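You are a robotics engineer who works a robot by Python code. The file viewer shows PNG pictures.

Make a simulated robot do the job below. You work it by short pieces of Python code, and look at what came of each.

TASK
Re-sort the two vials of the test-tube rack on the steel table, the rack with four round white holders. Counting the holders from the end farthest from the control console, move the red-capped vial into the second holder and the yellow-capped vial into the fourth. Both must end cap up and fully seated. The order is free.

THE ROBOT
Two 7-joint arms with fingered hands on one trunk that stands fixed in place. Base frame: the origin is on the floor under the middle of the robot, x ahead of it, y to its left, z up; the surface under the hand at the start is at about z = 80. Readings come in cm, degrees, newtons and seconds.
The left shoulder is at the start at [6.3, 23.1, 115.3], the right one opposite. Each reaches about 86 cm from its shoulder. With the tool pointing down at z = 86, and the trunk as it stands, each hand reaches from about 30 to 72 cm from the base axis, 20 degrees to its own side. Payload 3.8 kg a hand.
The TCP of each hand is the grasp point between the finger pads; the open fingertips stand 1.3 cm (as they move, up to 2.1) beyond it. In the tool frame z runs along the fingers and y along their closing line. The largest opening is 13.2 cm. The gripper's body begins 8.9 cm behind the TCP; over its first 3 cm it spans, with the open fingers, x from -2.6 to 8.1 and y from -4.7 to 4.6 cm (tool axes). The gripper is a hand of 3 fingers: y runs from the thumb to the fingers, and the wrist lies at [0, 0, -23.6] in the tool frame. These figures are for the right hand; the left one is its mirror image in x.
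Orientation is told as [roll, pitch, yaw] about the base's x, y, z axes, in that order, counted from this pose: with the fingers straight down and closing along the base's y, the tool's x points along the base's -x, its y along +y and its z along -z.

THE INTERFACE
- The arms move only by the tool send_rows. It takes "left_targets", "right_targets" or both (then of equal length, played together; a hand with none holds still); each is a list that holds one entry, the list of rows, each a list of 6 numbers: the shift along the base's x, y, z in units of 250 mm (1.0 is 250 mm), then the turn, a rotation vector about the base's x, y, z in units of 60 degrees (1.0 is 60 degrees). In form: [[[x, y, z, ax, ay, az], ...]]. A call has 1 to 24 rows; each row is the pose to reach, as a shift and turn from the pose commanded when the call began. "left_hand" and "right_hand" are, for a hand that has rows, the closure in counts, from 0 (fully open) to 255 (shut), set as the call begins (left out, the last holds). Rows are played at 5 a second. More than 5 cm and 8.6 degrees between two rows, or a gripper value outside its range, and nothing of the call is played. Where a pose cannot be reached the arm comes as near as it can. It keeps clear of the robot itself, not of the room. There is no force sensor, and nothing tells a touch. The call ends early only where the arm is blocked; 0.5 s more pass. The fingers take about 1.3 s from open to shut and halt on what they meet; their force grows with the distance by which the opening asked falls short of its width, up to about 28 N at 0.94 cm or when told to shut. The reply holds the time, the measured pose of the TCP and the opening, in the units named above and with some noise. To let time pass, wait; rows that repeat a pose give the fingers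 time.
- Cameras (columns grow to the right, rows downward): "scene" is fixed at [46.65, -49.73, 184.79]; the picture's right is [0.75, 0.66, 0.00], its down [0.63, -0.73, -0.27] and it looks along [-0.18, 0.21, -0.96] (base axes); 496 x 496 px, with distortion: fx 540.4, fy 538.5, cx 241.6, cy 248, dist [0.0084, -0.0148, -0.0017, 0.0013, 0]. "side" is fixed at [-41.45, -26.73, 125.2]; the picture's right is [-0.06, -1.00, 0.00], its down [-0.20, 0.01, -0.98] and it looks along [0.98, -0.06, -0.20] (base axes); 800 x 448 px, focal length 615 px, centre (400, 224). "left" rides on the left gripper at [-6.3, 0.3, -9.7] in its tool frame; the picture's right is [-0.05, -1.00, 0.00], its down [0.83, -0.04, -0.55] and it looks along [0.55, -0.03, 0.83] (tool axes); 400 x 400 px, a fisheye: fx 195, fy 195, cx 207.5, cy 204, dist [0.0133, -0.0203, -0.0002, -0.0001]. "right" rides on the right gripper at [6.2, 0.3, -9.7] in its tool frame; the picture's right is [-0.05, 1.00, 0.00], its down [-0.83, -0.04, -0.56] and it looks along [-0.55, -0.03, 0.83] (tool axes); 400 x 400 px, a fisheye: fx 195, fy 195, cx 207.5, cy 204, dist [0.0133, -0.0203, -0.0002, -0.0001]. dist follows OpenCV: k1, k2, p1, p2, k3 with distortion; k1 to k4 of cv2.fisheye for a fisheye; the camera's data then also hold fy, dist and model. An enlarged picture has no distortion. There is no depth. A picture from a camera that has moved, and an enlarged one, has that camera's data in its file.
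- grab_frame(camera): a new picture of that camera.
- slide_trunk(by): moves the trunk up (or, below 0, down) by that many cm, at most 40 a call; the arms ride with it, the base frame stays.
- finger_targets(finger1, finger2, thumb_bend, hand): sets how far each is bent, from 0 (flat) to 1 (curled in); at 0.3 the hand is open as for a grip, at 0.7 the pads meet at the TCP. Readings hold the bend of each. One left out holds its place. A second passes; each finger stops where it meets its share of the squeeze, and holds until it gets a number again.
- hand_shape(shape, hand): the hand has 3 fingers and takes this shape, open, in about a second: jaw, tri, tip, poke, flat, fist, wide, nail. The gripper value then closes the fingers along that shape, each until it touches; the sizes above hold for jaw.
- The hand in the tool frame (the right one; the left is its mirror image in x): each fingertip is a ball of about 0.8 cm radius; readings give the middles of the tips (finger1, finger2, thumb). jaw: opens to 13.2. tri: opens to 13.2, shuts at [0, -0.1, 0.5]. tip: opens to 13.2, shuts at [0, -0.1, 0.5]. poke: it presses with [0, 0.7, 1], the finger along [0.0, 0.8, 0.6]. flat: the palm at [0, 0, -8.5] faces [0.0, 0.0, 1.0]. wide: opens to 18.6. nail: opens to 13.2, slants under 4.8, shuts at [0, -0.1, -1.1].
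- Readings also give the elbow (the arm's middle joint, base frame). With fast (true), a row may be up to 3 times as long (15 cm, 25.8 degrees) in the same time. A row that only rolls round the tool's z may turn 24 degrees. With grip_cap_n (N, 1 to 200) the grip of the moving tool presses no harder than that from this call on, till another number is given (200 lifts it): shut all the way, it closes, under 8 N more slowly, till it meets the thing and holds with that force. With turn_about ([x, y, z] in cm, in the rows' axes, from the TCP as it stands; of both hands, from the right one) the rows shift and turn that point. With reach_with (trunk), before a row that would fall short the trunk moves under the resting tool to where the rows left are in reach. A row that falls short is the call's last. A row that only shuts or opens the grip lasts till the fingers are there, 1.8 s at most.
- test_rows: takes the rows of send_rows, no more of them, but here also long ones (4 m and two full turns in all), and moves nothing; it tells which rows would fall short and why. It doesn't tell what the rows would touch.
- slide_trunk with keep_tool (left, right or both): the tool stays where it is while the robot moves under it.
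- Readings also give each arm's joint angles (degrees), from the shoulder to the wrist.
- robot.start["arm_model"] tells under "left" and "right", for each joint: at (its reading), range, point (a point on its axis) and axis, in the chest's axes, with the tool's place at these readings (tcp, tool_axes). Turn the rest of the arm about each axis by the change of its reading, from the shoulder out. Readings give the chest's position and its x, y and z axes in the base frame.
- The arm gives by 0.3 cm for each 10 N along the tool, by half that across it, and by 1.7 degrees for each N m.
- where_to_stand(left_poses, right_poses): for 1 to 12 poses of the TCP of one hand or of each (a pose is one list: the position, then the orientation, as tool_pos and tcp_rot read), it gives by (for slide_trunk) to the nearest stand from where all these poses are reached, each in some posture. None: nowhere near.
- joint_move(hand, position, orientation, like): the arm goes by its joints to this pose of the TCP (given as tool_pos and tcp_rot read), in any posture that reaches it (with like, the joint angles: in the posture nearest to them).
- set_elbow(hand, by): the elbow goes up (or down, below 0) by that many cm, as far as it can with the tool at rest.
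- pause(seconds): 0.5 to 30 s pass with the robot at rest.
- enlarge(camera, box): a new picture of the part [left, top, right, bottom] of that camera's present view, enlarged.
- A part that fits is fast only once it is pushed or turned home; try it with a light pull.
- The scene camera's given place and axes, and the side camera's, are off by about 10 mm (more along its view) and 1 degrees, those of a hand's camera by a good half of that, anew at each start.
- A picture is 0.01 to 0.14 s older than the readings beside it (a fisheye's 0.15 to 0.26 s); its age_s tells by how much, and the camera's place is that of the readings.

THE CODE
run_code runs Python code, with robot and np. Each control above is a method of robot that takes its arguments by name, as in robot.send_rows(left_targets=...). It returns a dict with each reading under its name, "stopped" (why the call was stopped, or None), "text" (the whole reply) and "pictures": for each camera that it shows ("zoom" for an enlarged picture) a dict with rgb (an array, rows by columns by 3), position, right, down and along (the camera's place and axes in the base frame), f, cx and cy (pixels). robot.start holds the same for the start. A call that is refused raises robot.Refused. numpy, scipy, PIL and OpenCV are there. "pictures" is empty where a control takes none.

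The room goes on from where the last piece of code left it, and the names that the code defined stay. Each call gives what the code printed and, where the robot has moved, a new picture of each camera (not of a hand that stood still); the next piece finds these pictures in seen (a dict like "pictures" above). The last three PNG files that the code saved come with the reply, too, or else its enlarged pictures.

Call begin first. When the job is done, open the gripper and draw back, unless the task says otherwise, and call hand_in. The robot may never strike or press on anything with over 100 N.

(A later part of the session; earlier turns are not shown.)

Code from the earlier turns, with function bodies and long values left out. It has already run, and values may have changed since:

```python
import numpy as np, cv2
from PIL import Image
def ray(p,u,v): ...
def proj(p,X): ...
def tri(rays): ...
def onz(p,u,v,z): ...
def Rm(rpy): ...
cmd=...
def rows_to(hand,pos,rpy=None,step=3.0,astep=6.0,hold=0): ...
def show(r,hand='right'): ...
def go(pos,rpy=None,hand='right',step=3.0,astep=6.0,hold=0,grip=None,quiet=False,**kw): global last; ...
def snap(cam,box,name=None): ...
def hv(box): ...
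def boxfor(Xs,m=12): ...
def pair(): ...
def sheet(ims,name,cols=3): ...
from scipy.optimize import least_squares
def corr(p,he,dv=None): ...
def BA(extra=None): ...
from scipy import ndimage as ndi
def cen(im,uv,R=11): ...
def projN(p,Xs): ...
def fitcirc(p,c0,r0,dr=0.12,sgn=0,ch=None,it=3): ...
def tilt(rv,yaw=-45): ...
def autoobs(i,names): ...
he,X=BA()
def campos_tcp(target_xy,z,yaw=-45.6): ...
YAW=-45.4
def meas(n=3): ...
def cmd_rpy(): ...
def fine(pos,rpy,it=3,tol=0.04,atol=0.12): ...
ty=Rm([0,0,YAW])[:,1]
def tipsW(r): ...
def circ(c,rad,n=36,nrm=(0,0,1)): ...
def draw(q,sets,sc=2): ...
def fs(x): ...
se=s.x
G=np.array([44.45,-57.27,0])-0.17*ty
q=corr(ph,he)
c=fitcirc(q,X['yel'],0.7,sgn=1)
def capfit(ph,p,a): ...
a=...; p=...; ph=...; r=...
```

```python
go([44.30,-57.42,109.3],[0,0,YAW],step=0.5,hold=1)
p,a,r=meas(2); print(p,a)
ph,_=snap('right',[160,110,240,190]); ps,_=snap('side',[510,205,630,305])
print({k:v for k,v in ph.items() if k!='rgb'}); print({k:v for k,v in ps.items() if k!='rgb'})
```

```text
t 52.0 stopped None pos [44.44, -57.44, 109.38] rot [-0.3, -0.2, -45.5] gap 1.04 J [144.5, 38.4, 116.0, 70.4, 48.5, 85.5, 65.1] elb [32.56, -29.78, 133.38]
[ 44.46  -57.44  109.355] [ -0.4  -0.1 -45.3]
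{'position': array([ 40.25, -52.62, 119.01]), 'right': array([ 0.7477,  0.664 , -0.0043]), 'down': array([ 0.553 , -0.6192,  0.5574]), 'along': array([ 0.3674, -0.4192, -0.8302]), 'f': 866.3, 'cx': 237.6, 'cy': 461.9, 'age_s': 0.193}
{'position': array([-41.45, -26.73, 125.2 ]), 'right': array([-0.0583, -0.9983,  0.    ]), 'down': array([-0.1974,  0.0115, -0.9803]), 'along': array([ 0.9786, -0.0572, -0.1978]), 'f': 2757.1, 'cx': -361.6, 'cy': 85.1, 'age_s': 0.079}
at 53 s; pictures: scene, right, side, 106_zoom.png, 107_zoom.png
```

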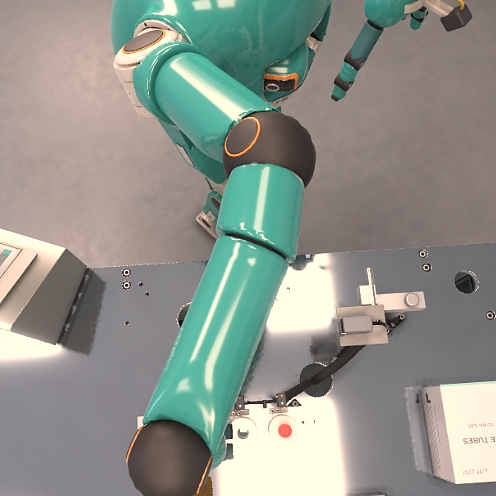

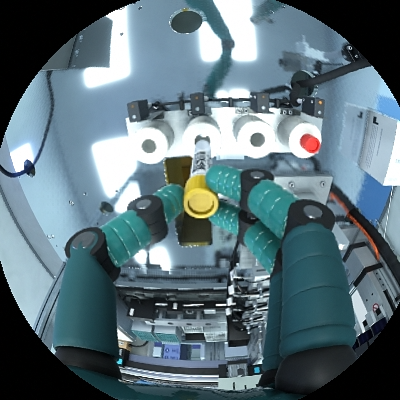

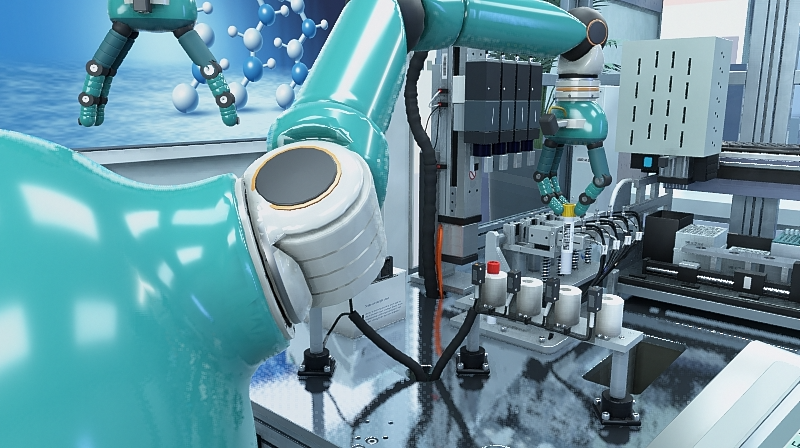

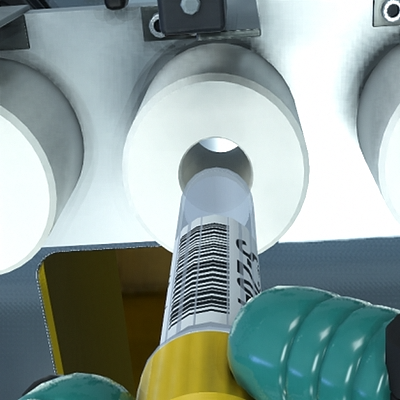

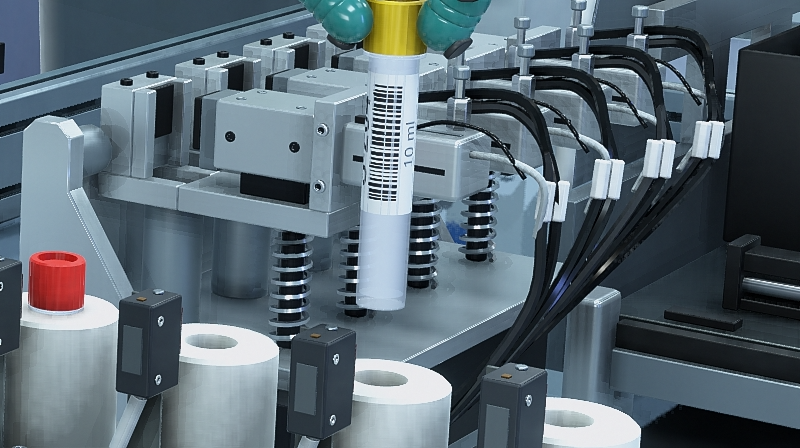

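```python
qh=corr(ph,he); qs=corr(ps,se)
Bt,res=tri([ray(qh,216.5,203),ray(qs,381,303)]); print(Bt,res)
H3=(X['h2']+X['h4'])/2; print('H3',H3)
print('hole3 in hand cam',onz(qh,216,172,96.97),' side',proj(qs,H3))
def crop(q,c,h,sc):
    u,v=int(c[0]-h),int(c[1]-h); o=dict(q); o['rgb']=np.pad(q['rgb'],((400,400),(400,400),(0,0)))[v+400:v+400+2*h,u+400:u+400+2*h]; o['cx']=q['cx']-u;o['cy']=q['cy']-v; return o
i1=draw(crop(qh,proj(qh,Bt),80,1),[circ(Bt,0.78,24),circ(H3,0.9,24)],4); i2=draw(crop(qs,proj(qs,Bt)+[0,30],80,1),[circ(Bt,0.78,24),circ(H3,0.9,24)],4)
sheet([i1,i2],'a.png',2)
print(Rm(a).T@(Bt-p))
```

```text
[ 44.4035271  -57.10431916  99.55867773] [0.05, 0.05]
H3 [ 44.43129285 -57.24521615  96.96869782]
hole3 in hand cam [ 44.39082615 -57.12057225  96.97      ]  side [378.62567617 378.92733213]
[0.29542188 0.26435762 9.79421472]
at 53 s; pictures: a.png
```

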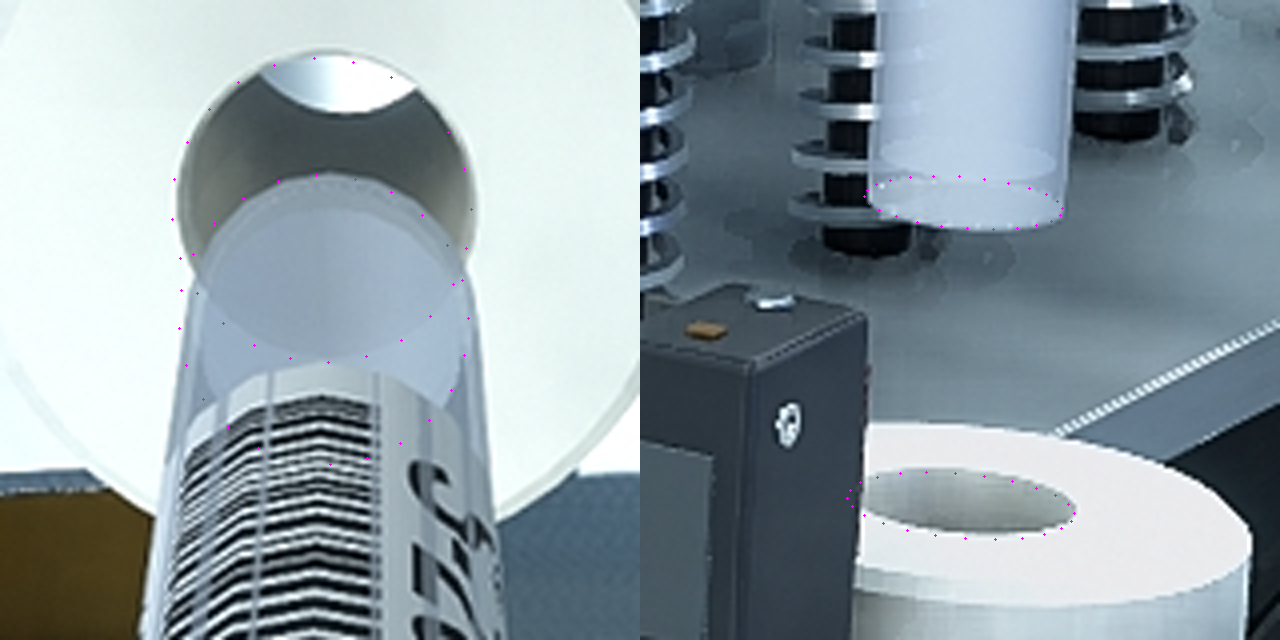

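```python
def camR(q): return np.array([q['right'],q['down'],q['along']]).T
Bcam=camR(qh).T@(Bt-qh['position'])
pc,z=snap('right',[150,145,250,245]); print(z.keys()); qc=corr(pc,he); c,ct,e,n=capfit(pc,p,a); Ccam=camR(qc).T@(c-qc['position'])
ax=camR(qc)@(Bcam-Ccam); print('cap',c,'axis',ax,qc['position'],qh['position'])
d=X['h4']-H3; d[2]=0
go(cmd['right'][0]+d,step=0.8,hold=1)
go(cmd['right'][0]+[0,0,-1.6],step=0.4,hold=1)
def look(H,side=True):
    p,a,r=meas(2)
    g=robot.grab_frame(camera='right')['pictures']['right']; g=corr(g,he); c=proj(g,H)
    ph,_=snap('right',[c[0]-34,c[1]-30,c[0]+34,c[1]+38]); qh=corr(ph,he)
    c=proj(corr(robot.start['pictures']['side'],se),H)
    ps,_=snap('side',[c[0]-66,c[1]-52,c[0]+66,c[1]+22]); qs=corr(ps,se)
    Bp=qh['position']+camR(qh)@Bcam; Cp=qh['position']+camR(qh)@Ccam
    ho=fitcirc(qh,H,2.1,dr=0.2,sgn=-1)
    print('tcp',p.round(2),a.round(2),'bottom',Bp.round(2),'cap',Cp.round(2),'H',np.round(H,2),'holder fit',ho)
    i1=draw(crop(qh,proj(qh,H),130,1),[circ(Bp,0.77,24),circ(H,0.9,24),circ(ho[0],ho[1],48)],3); i2=draw(crop(qs,proj(qs,H)+[0,-20],78,1),[circ(Bp,0.77,24),circ(H,0.9,24)],5)
    sheet([i1,i2],'a.png',2)
    return qh,qs,Bp,ho
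qh,qs,Bp,ho=look(X['h4'])
```

```text
dict_keys(['stopped', 'text', '3.79 times; it has an f, cx and cy of its own', 'pictures'])
cap [ 45.52653492 -59.39480386 106.3328338 ] axis [-1.12300782  2.29048469 -6.77415608] [ 41.05959194 -52.55432325 118.17571051] [ 41.05959194 -52.55432325 118.17571051]
t 55.2 stopped None pos [39.94, -61.75, 109.42] rot [-0.4, -0.2, -45.3] gap 1.04 J [145.2, 44.3, 112.8, 70.5, 47.2, 84.7, 58.6] elb [31.34, -33.14, 133.82]
t 56.4 stopped None pos [39.96, -61.79, 107.9] rot [-0.4, -0.2, -45.3] gap 1.05 J [143.9, 44.1, 113.9, 72.1, 48.2, 82.9, 57.8] elb [31.46, -32.91, 133.06]
tcp [ 39.94 -61.8  107.87] [ -0.4  -0.1 -45.3] bottom [ 39.82 -61.64  97.96] cap [ 40.95 -63.93 104.73] H [ 40.01 -61.61  96.97] holder fit (array([ 39.81580917, -61.77217157,  96.9715199 ]), np.float64(2.1749516206861554), 0.032429183713309495, 72)
at 57 s; pictures: scene, right, side, a.png
```

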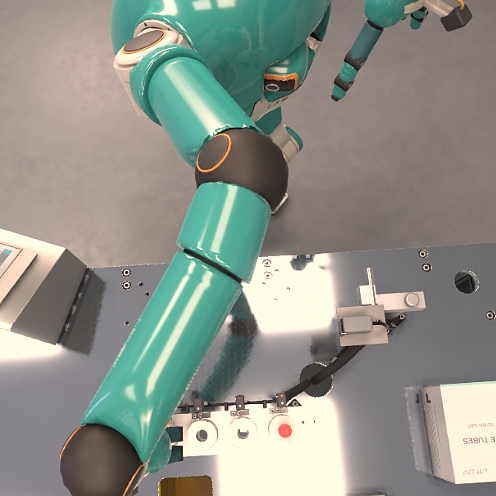

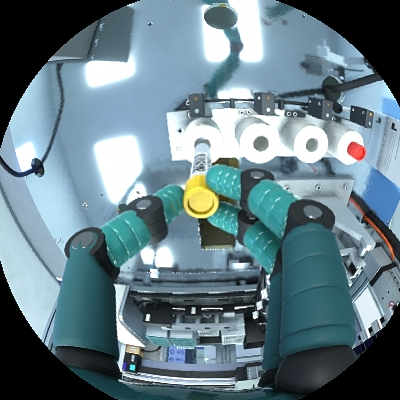

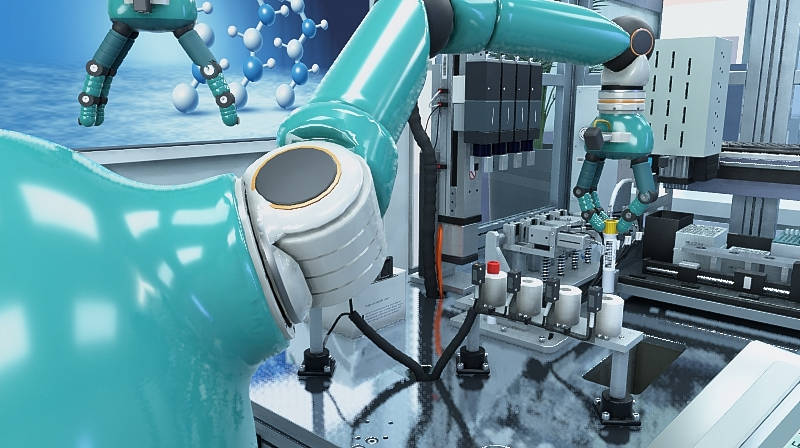

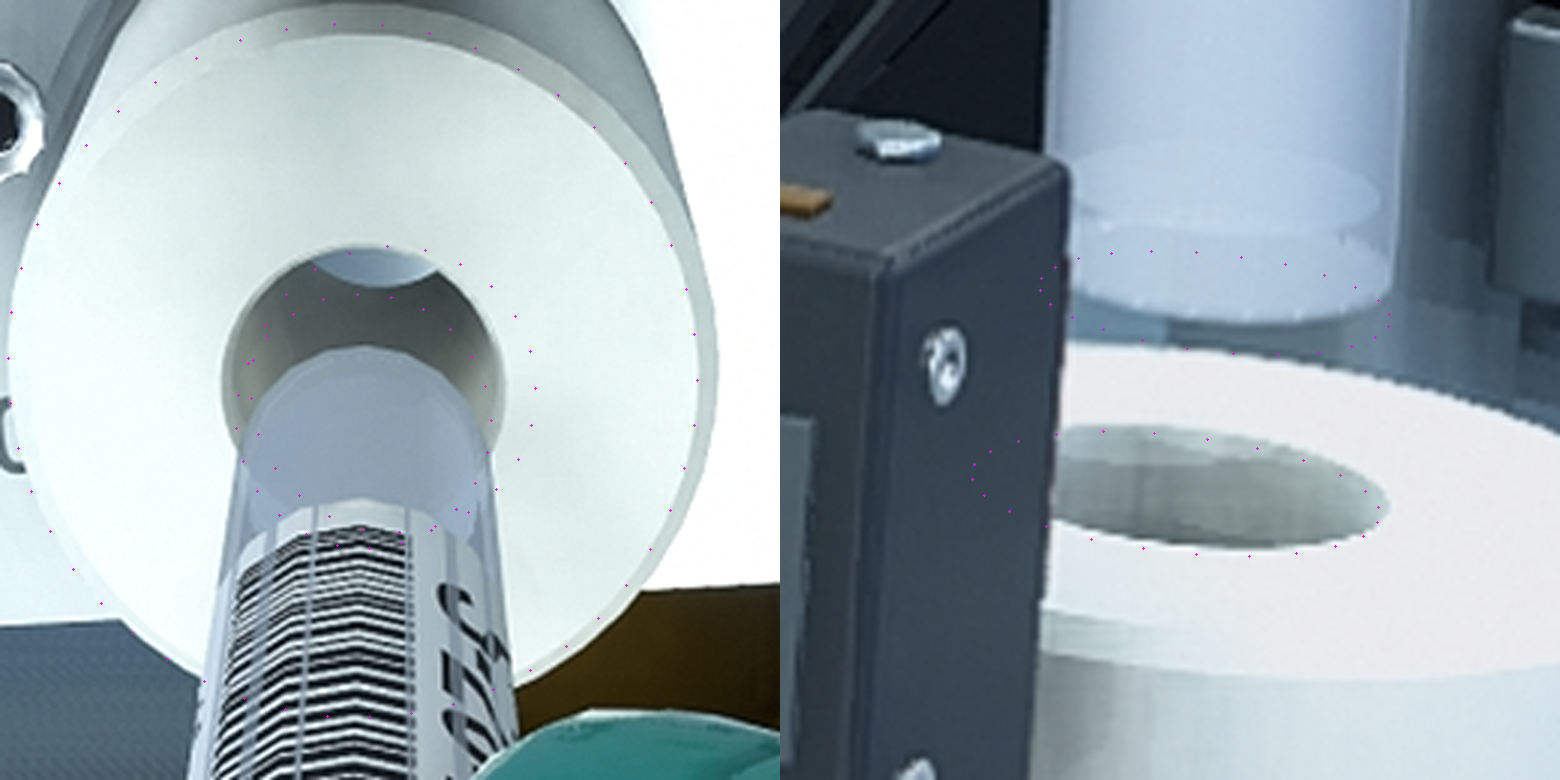

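```python
def arcfit(q,c0,r,a0,a1,dr=0.15,sgn=0,it=3,free_r=False):
    # fit a horizontal circle of known radius on an arc; angles counted from the direction towards the robot (-w)
    im=q['rgb'].astype(float); c=np.array(c0,float); t=np.linspace(-dr,dr,31)
    for k in range(it):
        pts=[]
        for an in np.radians(np.linspace(a0,a1,50)):
            e=-W*np.cos(an)+U*np.sin(an); uv=projN(q,c+np.outer(r+t,e))
            s=np.stack([ndi.map_coordinates(im[...,j],[uv[:,1],uv[:,0]],order=1,mode='nearest') for j in range(3)],1)
            g=np.gradient(ndi.gaussian_filter1d(s,1,axis=0),axis=0); g=np.linalg.norm(g,axis=1) if sgn==0 else sgn*g.sum(1)
            j=g.argmax()
            if 0<j<len(t)-1: pts.append((c+(r+t[j])*e)[:2])
        pts=np.array(pts)
        if free_r:
            s=least_squares(lambda x:np.linalg.norm(pts-x[:2],axis=1)-x[2],[*c[:2],r],loss='cauchy',f_scale=0.015); r=s.x[2]
        else: s=least_squares(lambda x:np.linalg.norm(pts-x,axis=1)-r,c[:2],loss='cauchy',f_scale=0.015)
        c[:2]=s.x[:2]
    return c,r,float(np.median(abs(s.fun))),len(pts)
U=np.array([np.cos(np.radians(44.6)),np.sin(np.radians(44.6)),0]); W=np.array([U[1],-U[0],0])
p,a,r=meas(2); print(p,a,r['right_finger_gap'],r['right_fingertips'])
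pc,_=snap('right',[150,145,250,245]); print(capfit(pc,p,a))
g=corr(robot.grab_frame(camera='right')['pictures']['right'],he); c=proj(g,X['h4'])
ph,_=snap('right',[c[0]-34,c[1]-30,c[0]+34,c[1]+38]); qh=corr(ph,he)
h=arcfit(qh,[39.85,-61.75,96.97],0.9,-100,100,sgn=1,free_r=True); print('hole',h)
b=arcfit(qh,h[0]+0.2*W+[0,0,1.1],0.77,-55,55,sgn=-1); print('bottom',b, (b[0]-h[0])@U,(b[0]-h[0])@W)
Image.fromarray(draw(crop(qh,proj(qh,h[0]),110,1),[circ(b[0],0.77,36),circ(h[0],h[1],36)],3)).save('a.png')
Image.fromarray(pc['rgb']).save('b.png')
ps,_=snap('side',[540,205,680,320]); Image.fromarray(ps['rgb']).save('c.png')
```

```text
[ 39.94 -61.8  107.88] [ -0.4  -0.1 -45.3] 1.14 [[1.14, 1.2, 0.51], [-1.22, 1.29, 0.4], [-0.02, -1.38, 0.38]]
(array([ 40.5212454 , -62.84763249, 106.44290135]), array([-1.15099159, -0.31369553,  1.44133481]), 0.05977798820787572, 65)
hole (array([ 39.87118761, -61.74587004,  96.97      ]), np.float64(0.8980659835281241), 0.009547694512332616, 50)
bottom (array([ 40.08990762, -61.92122402,  98.07      ]), 0.77, 0.00023634867488980804, 50) 0.03260901083149466 0.27843152222881673
at 58 s; pictures: scene, side, a.png, b.png, c.png
```

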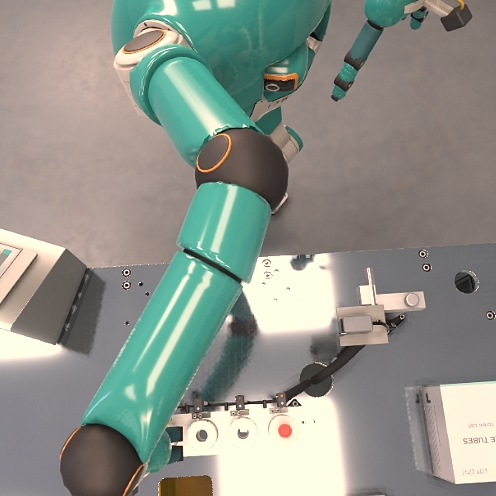

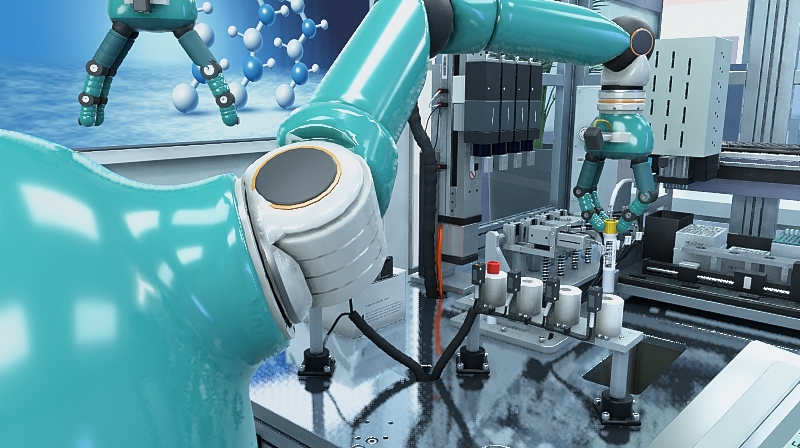

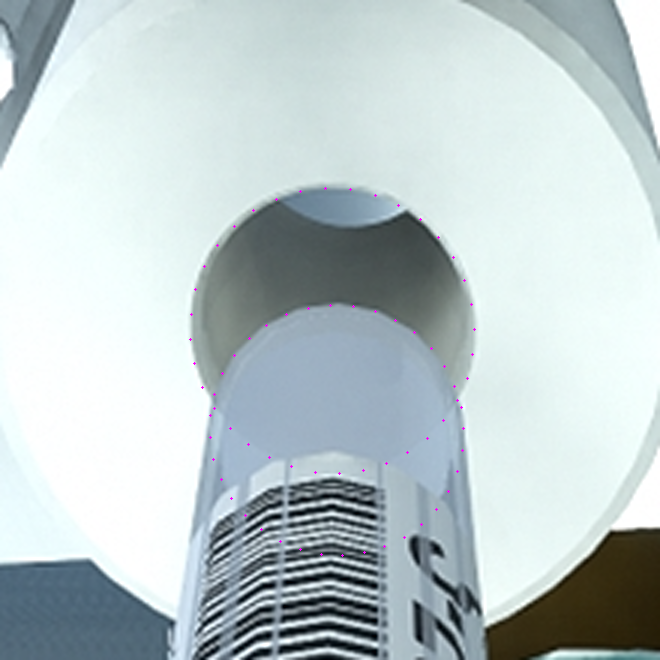

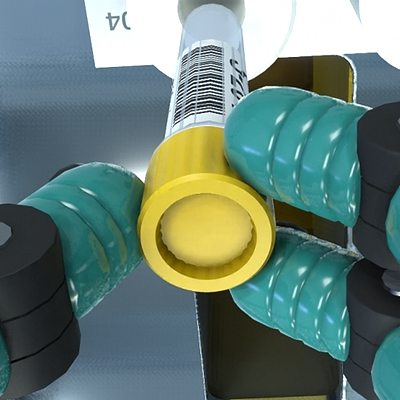

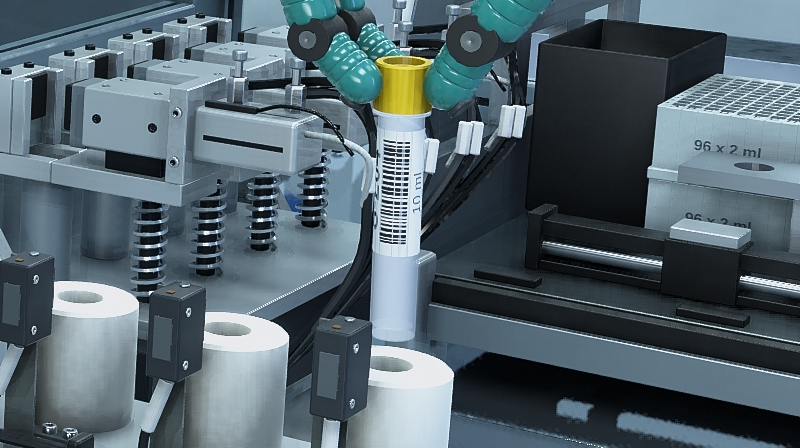

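```python
LEN=10.05
def capfit2(pc,p,a):
    q=corr(pc,he); R=Rm(a); c=p+R@np.array([0,0.18,-0.24])
    c,rr,e,n=arcfit(q,c,0.705,60,300,dr=0.15,sgn=1)
    c,rr,e,n=arcfit(q,c,0.705,0,360,dr=0.05,sgn=0,free_r=True)
    c=q['position']+(c-q['position'])*0.705/rr
    return c,e,n
state={}
def rel(H,name=None,r=None):
    r=r or robot.pause(seconds=0.5); p=np.array(r['right_tool_pos']);a=r['right_tcp_rot']
    g=corr(robot.grab_frame(camera='right')['pictures']['right'],he); c=proj(g,H)
    ph,_=snap('right',[c[0]-34,c[1]-30,c[0]+34,c[1]+38]); qh=corr(ph,he)
    pc,_=snap('right',[150,145,250,245]); C,ce,cn=capfit2(pc,p,a)
    h=arcfit(qh,H+state.get('dh',0),0.9,-100,100,dr=0.25,sgn=1)
    zb=p[2]-state.get('zb',9.8)
    b0=h[0]+state.get('db',0.28*W); b0[2]=zb
    b=arcfit(qh,b0,0.77,-55,55,dr=0.2,sgn=-1)
    d=b[0]-h[0]; ax=b[0]-C
    state['dh']=h[0]-H; state['db']=d*[1,1,0]
    print(f"t {r['time']} tcp {p} {a} | bottom-hole u {d@U:.2f} w {d@W:.2f} z {d[2]:.2f} (fit {h[2]:.3f},{b[2]:.3f},{b[3]}) | bottom-cap u {ax@U:.2f} w {ax@W:.2f} z {ax[2]:.2f} (fit {ce:.3f},{cn}) | hole off {(h[0]-H).round(2)}")
    im=draw(crop(qh,proj(qh,h[0]),100,1),[circ(b[0],0.77,36),circ(h[0],h[1],36)],2)
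    state['im']=im
    if name: Image.fromarray(im).save(name)
    return d,ax
state['dh']=h[0]-X['h4']
ims=[]
for k in range(3):
    rel(X['h4']); ims.append(state['im']); robot.pause(seconds=1.0)
sheet(ims,'a.png',3)
```

```text
t 59.0 tcp [ 39.94 -61.8  107.88] [-0.4, -0.1, -45.3] | bottom-hole u 0.03 w 0.27 z 1.11 (fit 0.001,0.000,50) | bottom-cap u -0.20 w 0.28 z -10.16 (fit 0.016,48) | hole off [-0.14 -0.14 -0.  ]
t 60.5 tcp [ 39.94 -61.8  107.88] [-0.4, -0.1, -45.3] | bottom-hole u 0.08 w 0.14 z 1.11 (fit 0.001,0.001,50) | bottom-cap u -0.15 w 0.48 z -10.62 (fit 0.019,49) | hole off [-0.14 -0.14 -0.  ]
t 62.0 tcp [ 39.94 -61.8  107.88] [-0.4, -0.1, -45.3] | bottom-hole u 0.09 w 0.10 z 1.11 (fit 0.001,0.001,50) | bottom-cap u -0.15 w 0.47 z -10.65 (fit 0.018,50) | hole off [-0.14 -0.14 -0.  ]
at 63 s; pictures: scene, side, a.png
```

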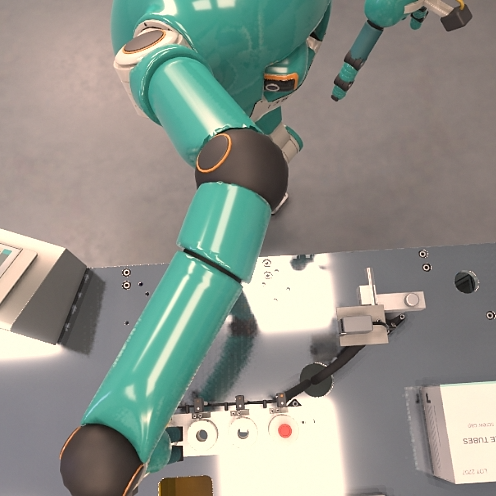

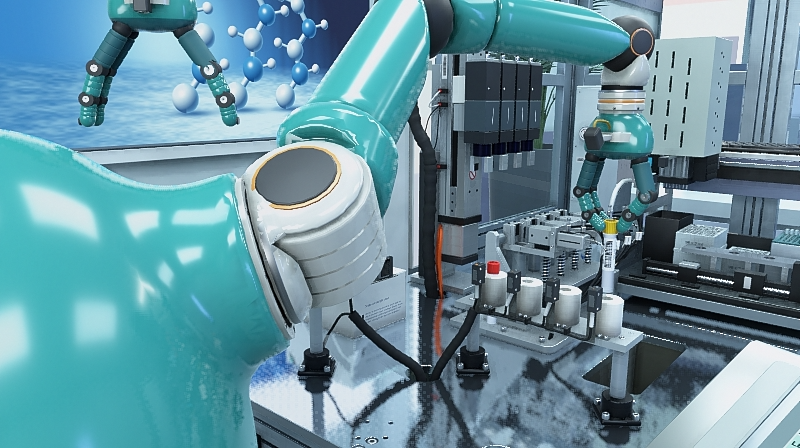

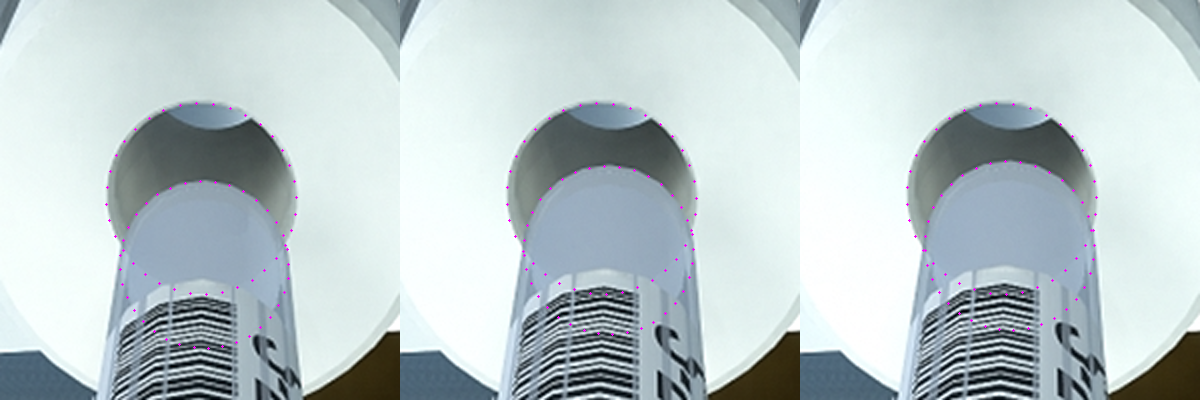

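```python
ps2,_=snap('side',[540,205,680,320]); pc2,_=snap('right',[150,145,250,245])
sheet([ps['rgb'][:,300:520],ps2['rgb'][:,300:520],pc['rgb'],pc2['rgb']][:2],'a.png',2)
sheet([pc['rgb'],pc2['rgb']],'b.png',2)
print(robot.pause(seconds=0.5)['text'])
```

```text
time: 63.5
left_tool_pos: [29.9, -5.14, 122.66]
left_tcp_rot: [0.1, 0.1, 0.2]
left_finger_gap: 13.19
left_shape: jaw
left_bend: [0.3, 0.3, 0.3]
left_fingertips: [[-1.21, 7.38, 0.51], [1.17, 7.39, 0.51], [0.03, -7.46, 0.42]]
left_joint angles: [154.3, 39.0, -74.5, 89.3, -43.5, 100.5, 1.2]
left_elbow: [28.53, 23.74, 138.88]
right_tool_pos: [39.94, -61.8, 107.88]
right_tcp_rot: [-0.4, -0.1, -45.3]
right_finger_gap: 1.18
right_shape: jaw
right_bend: [0.67, 0.67, 0.67]
right_fingertips: [[1.14, 1.37, 0.44], [-1.16, 1.3, 0.48], [-0.02, -1.38, 0.38]]
right_joint angles: [143.9, 44.1, 113.9, 72.1, 48.2, 82.8, 57.8]
right_elbow: [31.46, -32.91, 133.06]
trunk travel left (down, up): [-42.5, 5.7]
chest position: [2.37, -0.02, 112.68]
chest axes: [[0.9391, 0.0, -0.3438], [0.0, 1.0, 0.0], [0.3438, 0.0, 0.9391]]
at 63 s; pictures: scene, side, a.png, b.png
```

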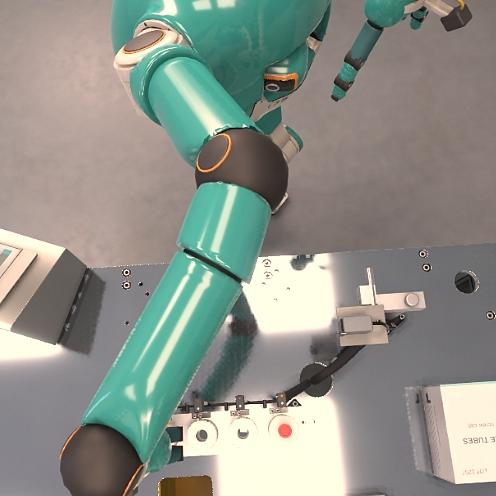

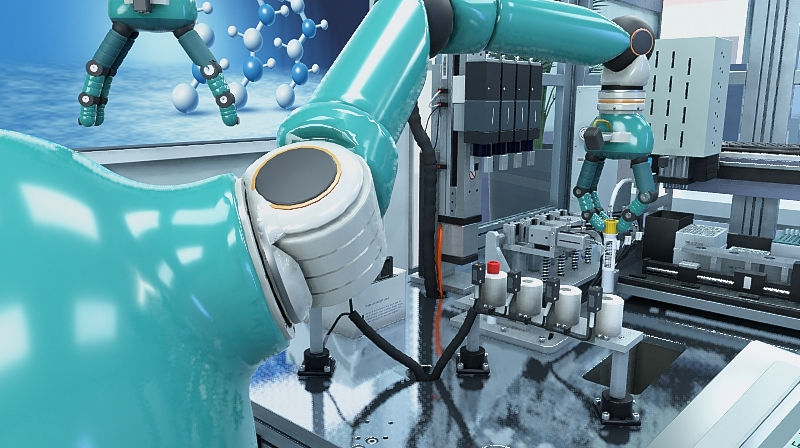

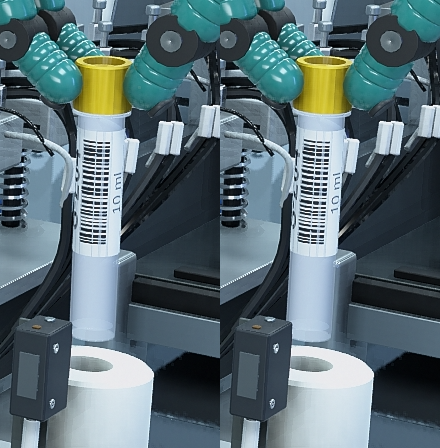

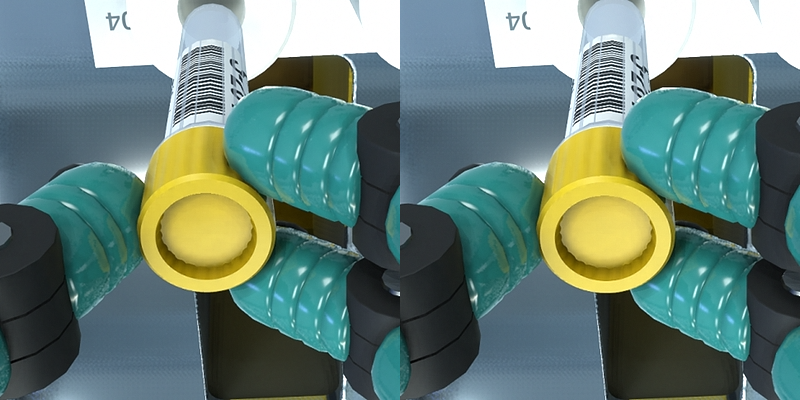

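```python
d,ax=rel(X['h4'])
go(cmd['right'][0]+[-d[0],-d[1],-0.7],step=0.3,hold=1); state['db']=np.zeros(3)
d,ax=rel(X['h4'],'a.png')
def sidelook(H,name='b.png',off=0):
    c=proj(corr(robot.start['pictures']['side'],se),H)
    ps,_=snap('side',[c[0]-66,c[1]-52,c[0]+66,c[1]+22]); qs=corr(ps,se)
    Image.fromarray(draw(crop(qs,proj(qs,H)+[0,-20],78,1),[circ(H,0.9,24)],4)).save(name)
sidelook(X['h4'])
```

```text
t 64.0 tcp [ 39.94 -61.8  107.88] [-0.4, -0.1, -45.3] | bottom-hole u 0.09 w 0.10 z 1.11 (fit 0.001,0.001,50) | bottom-cap u -0.16 w 0.50 z -10.70 (fit 0.015,50) | hole off [-0.14 -0.14 -0.  ]
t 65.0 stopped None pos [39.8, -61.69, 107.1] rot [-0.3, -0.1, -45.3] gap 1.18 J [143.6, 43.8, 114.3, 73.7, 48.6, 81.7, 57.0] elb [31.61, -32.92, 132.38]
t 65.5 tcp [ 39.81 -61.7  107.1 ] [-0.4, -0.1, -45.3] | bottom-hole u 0.04 w -0.10 z 0.33 (fit 0.000,0.000,50) | bottom-cap u 0.10 w 0.21 z -10.18 (fit 0.022,49) | hole off [ 0.03 -0.03 -0.  ]
at 66 s; pictures: scene, right, side, a.png, b.png
```

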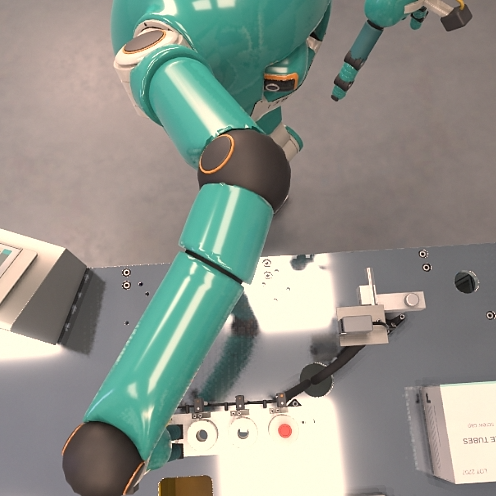

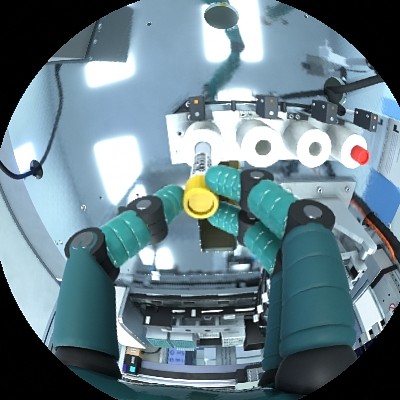

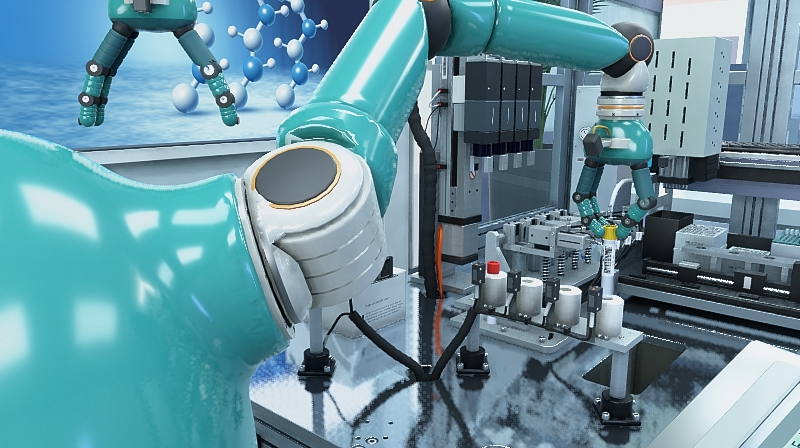

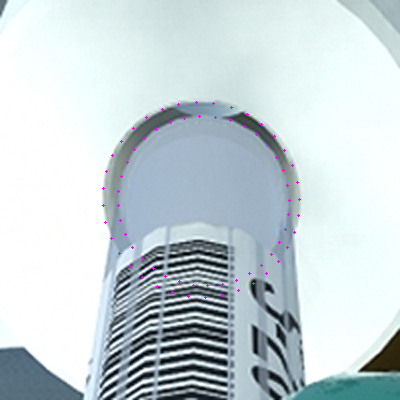

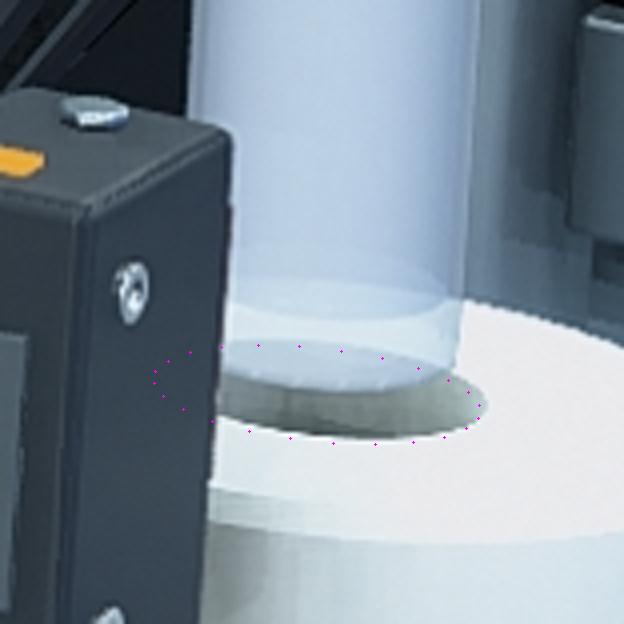

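```python
go(cmd['right'][0]+0.07*W-0.02*U+[0,0,-0.1],hold=1)
d,ax=rel(X['h4'])
if np.hypot(d[0],d[1])<0.11:
    go(cmd['right'][0]+[0,0,-0.8],step=0.15,hold=1)
    d,ax=rel(X['h4'],'a.png')
sidelook(X['h4'])
pc2,_=snap('right',[150,145,250,245]); Image.fromarray(pc2['rgb']).save('c.png')
```

```text
t 66.2 stopped None pos [39.78, -61.77, 106.96] rot [-0.4, -0.1, -45.3] gap 1.18 J [143.4, 43.9, 114.4, 73.5, 48.7, 81.7, 57.0] elb [31.65, -33.07, 133.01]
t 66.7 tcp [ 39.78 -61.76 106.96] [-0.4, -0.1, -45.3] | bottom-hole u -0.01 w -0.03 z 0.19 (fit 0.001,0.001,50) | bottom-cap u -0.07 w -0.02 z -10.13 (fit 0.020,49) | hole off [-0.09  0.01 -0.  ]
t 68.2 stopped None pos [39.87, -61.99, 106.23] rot [-0.4, -0.2, -45.3] gap 1.18 J [142.8, 43.9, 114.9, 74.2, 49.2, 80.8, 56.6] elb [31.78, -33.3, 132.58]
t 68.7 tcp [ 39.85 -61.99 106.23] [-0.4, -0.1, -45.3] | bottom-hole u -0.02 w 0.05 z -0.54 (fit 0.001,0.013,50) | bottom-cap u -0.06 w 0.39 z -10.60 (fit 0.020,48) | hole off [-0.05 -0.1  -0.  ]
at 69 s; pictures: scene, right, side, a.png, b.png, c.png
```

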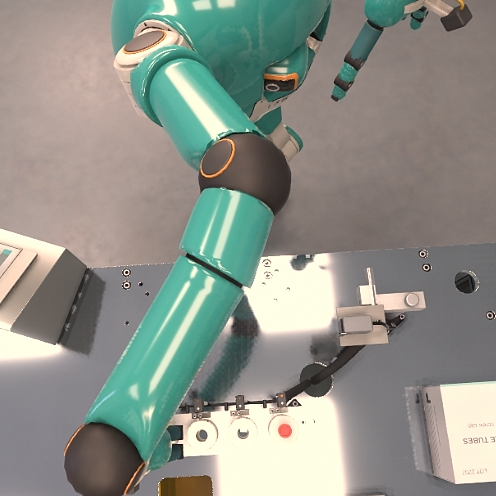

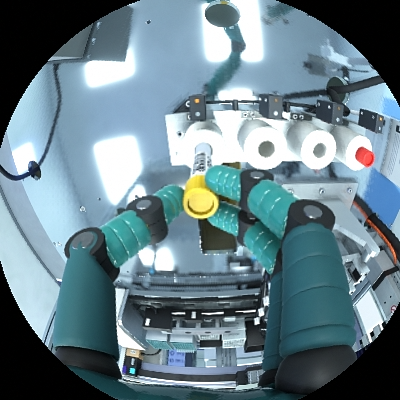

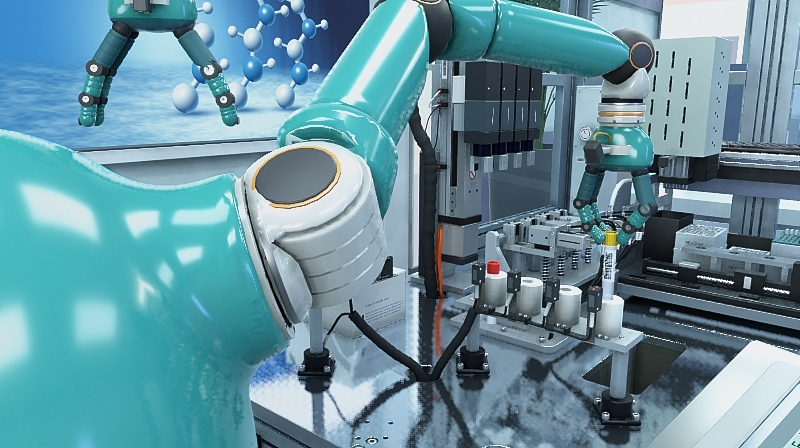

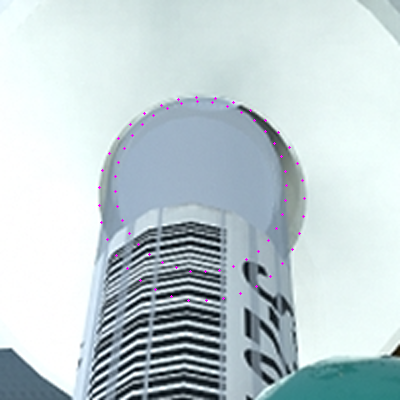

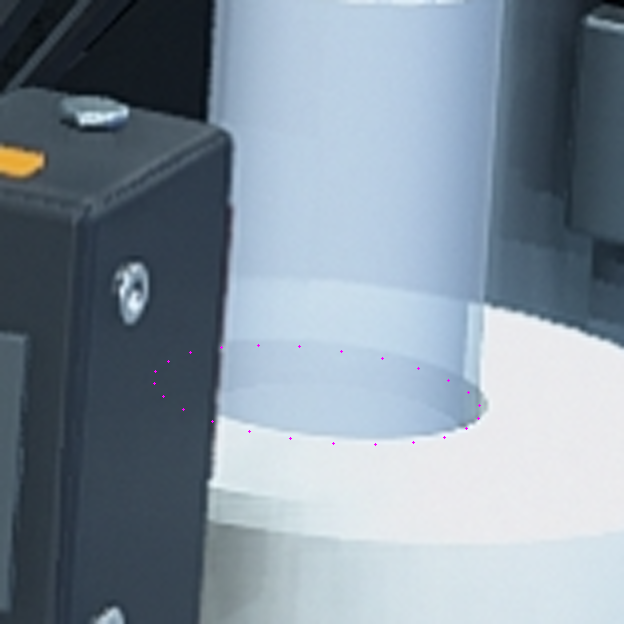

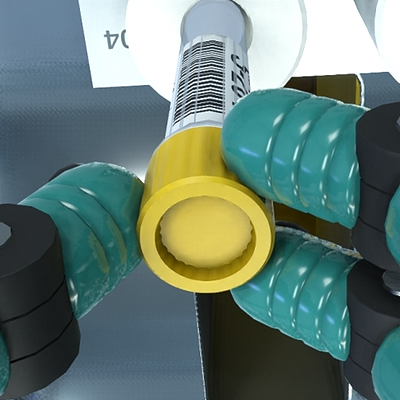

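```python
print(cmd['right'][0])
def capimg():
    pc,_=snap('right',[150,145,250,245]); im=pc['rgb'].astype(int); return pc
ims=[]
for z in (104.5,102,99.6):
    go([39.90,-61.76,z],step=0.3,hold=1); robot.pause(seconds=0.5); ims.append(capimg()['rgb'])
sheet(ims,'a.png',3)
ps,_=snap('side',[540,255,690,375]); Image.fromarray(ps['rgb']).save('b.png')
```

```text
[ 39.78211392 -61.84066059 106.1       ]
t 70.4 stopped None pos [39.84, -61.72, 104.68] rot [-0.4, -0.1, -45.3] gap 1.15 J [143.0, 44.1, 116.9, 75.7, 48.6, 78.2, 56.7] elb [32.24, -32.98, 132.27]
t 73.0 stopped None pos [40.02, -61.79, 102.15] rot [-0.4, -0.2, -45.3] gap 1.19 J [140.9, 43.9, 119.0, 77.6, 50.3, 75.4, 55.6] elb [32.45, -33.09, 131.19]
t 75.6 stopped None pos [39.91, -61.77, 99.79] rot [-0.4, -0.1, -45.3] gap 1.22 J [138.9, 43.9, 120.9, 79.2, 51.9, 72.8, 54.4] elb [33.39, -33.41, 130.69]
at 76 s; pictures: scene, right, side, a.png, b.png
```

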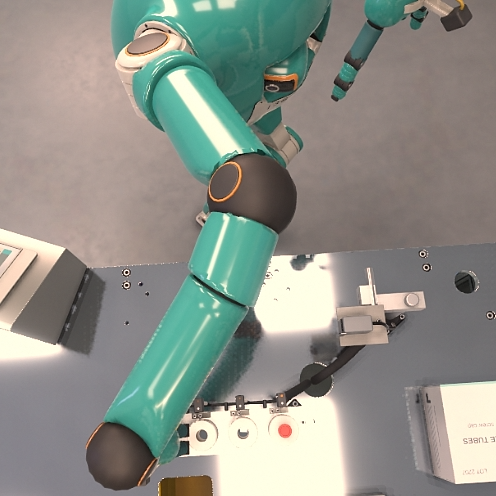

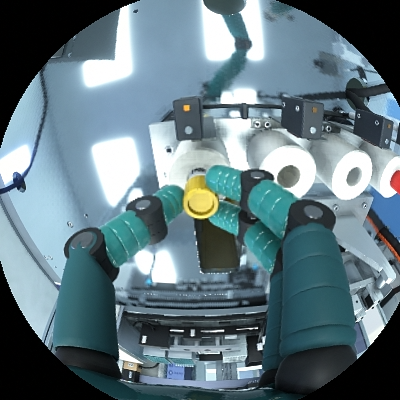

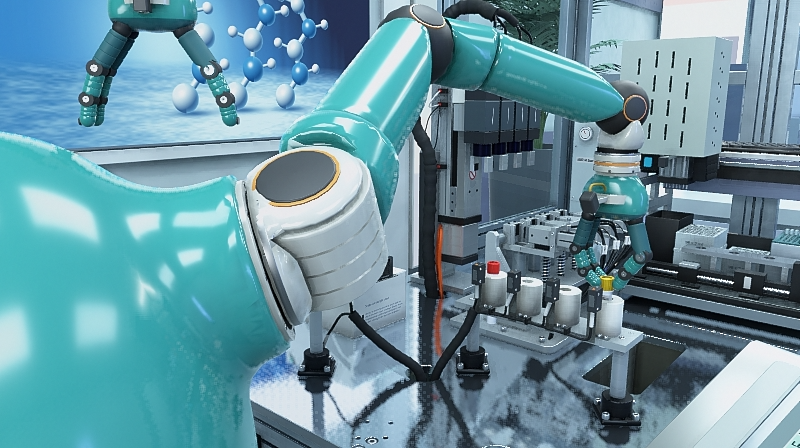

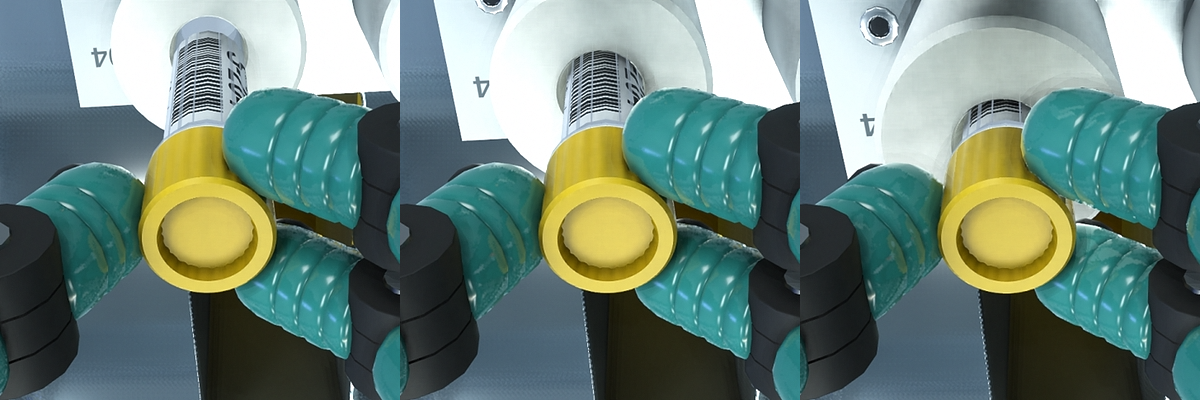

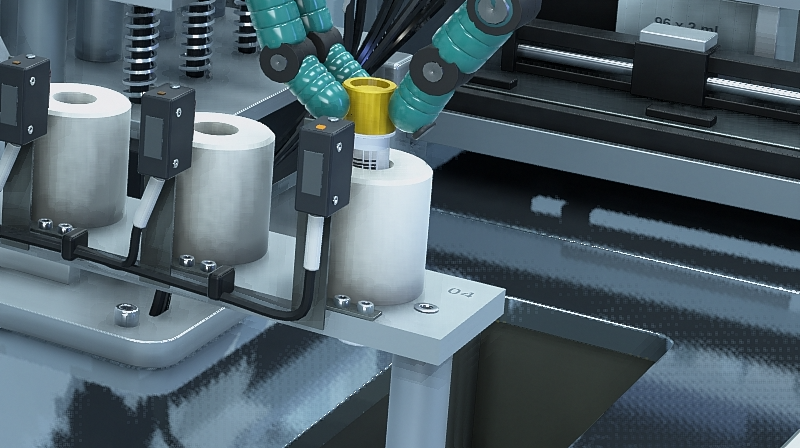

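```python
go([39.90,-61.76,98.35],step=0.2,hold=1); robot.pause(seconds=0.5)
ps,_=snap('side',[545,265,675,340]); pc=capimg()
```

```text
t 77.8 stopped None pos [40.02, -61.81, 98.5] rot [-0.3, -0.2, -45.5] gap 1.11 J [137.8, 44.0, 121.9, 79.8, 52.8, 71.5, 53.9] elb [33.28, -33.34, 129.82]
at 78 s; pictures: scene, right, side, 182_zoom.png, 183_zoom.png
```

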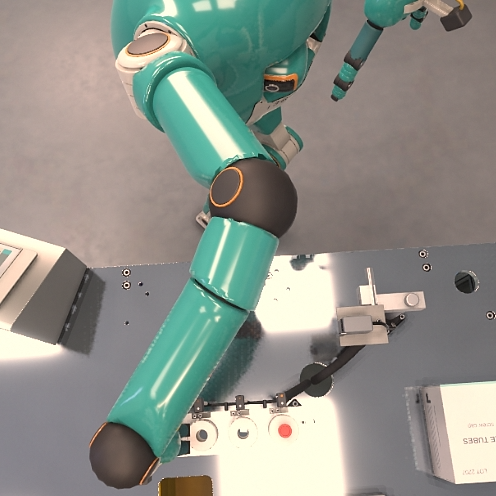

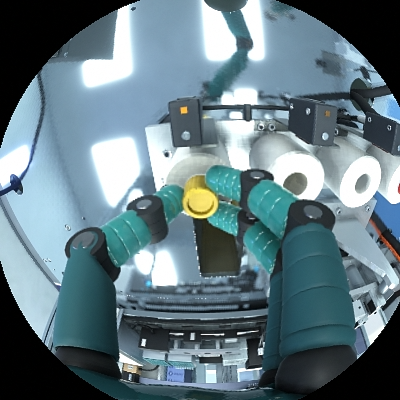

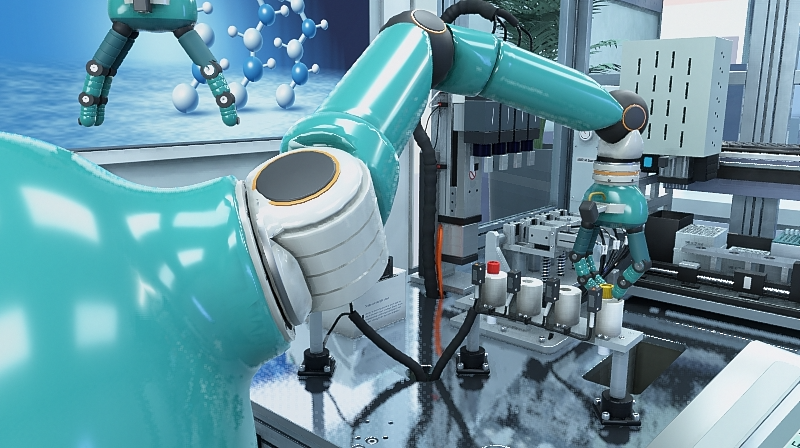

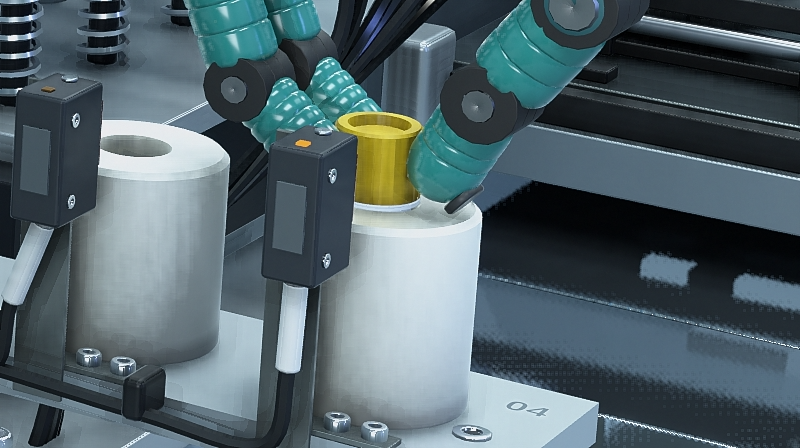

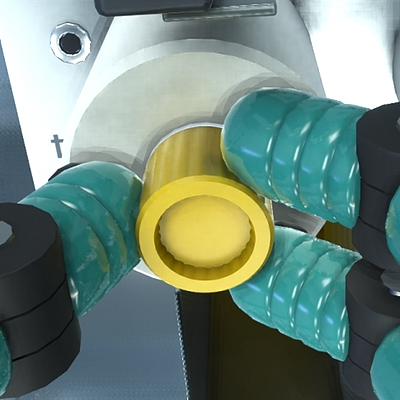

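```python
r=go(cmd['right'][0],grip=210,hold=2)
r=go(cmd['right'][0],grip=190,hold=2); print(r['right_fingertips'])
go([39.90,-61.76,104],step=0.7,hold=1)
p,a,r=meas(1); pc,_=snap('right',[150,115,250,215]); q=corr(pc,he); print('yellow',fitcirc(q,[*X['h4'][:2],98.8],0.705,sgn=1))
ps,_=snap('side',[545,265,675,340])
G=X['red']-0.17*ty
go([G[0],G[1],104],[0,0,YAW],step=1.5,hold=1)
go([G[0],G[1],101.5],[0,0,YAW],step=0.7,hold=1)
p,a,r=meas(2)
ph,_=snap('right',[135,120,265,250]); q=corr(ph,he); c=fitcirc(q,X['red'],0.7,sgn=1); print(c,Rm(a).T@(c[0]-p))
```

```text
t 79.9 stopped None pos [40.02, -61.77, 98.49] rot [-0.3, -0.1, -45.4] gap 2.39 J [137.8, 44.0, 122.0, 79.9, 52.8, 71.4, 53.8] elb [33.28, -33.34, 129.82]
t 80.9 stopped None pos [40.02, -61.77, 98.48] rot [-0.3, -0.1, -45.4] gap 3.43 J [137.8, 44.0, 122.0, 79.9, 52.8, 71.4, 53.8] elb [33.28, -33.34, 129.82]
[[1.24, 2.45, 0.41], [-1.2, 2.55, 0.55], [0.07, -2.69, 0.45]]
t 83.4 stopped None pos [40.0, -61.68, 104.04] rot [-0.3, -0.2, -45.4] gap 3.43 J [142.7, 44.0, 117.4, 76.1, 48.8, 77.6, 56.6] elb [32.17, -33.16, 132.23]
yellow (array([ 40.04329169, -61.59940489,  98.8       ]), np.float64(0.7067295664871289), 9.916343563642904e-05, 72)
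t 86.8 stopped None pos [53.34, -48.6, 103.99] rot [-0.4, -0.1, -45.5] gap 3.43 J [138.5, 27.8, 124.4, 68.4, 54.5, 82.8, 77.8] elb [35.55, -24.31, 129.29]
t 88.0 stopped None pos [53.33, -48.67, 101.55] rot [-0.3, -0.1, -45.4] gap 3.43 J [136.8, 27.1, 125.6, 70.7, 56.2, 80.1, 76.4] elb [36.13, -24.53, 128.18]
(array([ 53.27116758, -48.40403095,  98.75807286]), np.float64(0.7071478325775459), 0.000505019671237894, 72) [0.25700375 0.18771471 2.81053853]
at 89 s; pictures: scene, right, side, 189_zoom.png, 190_zoom.png, 195_zoom.png
```

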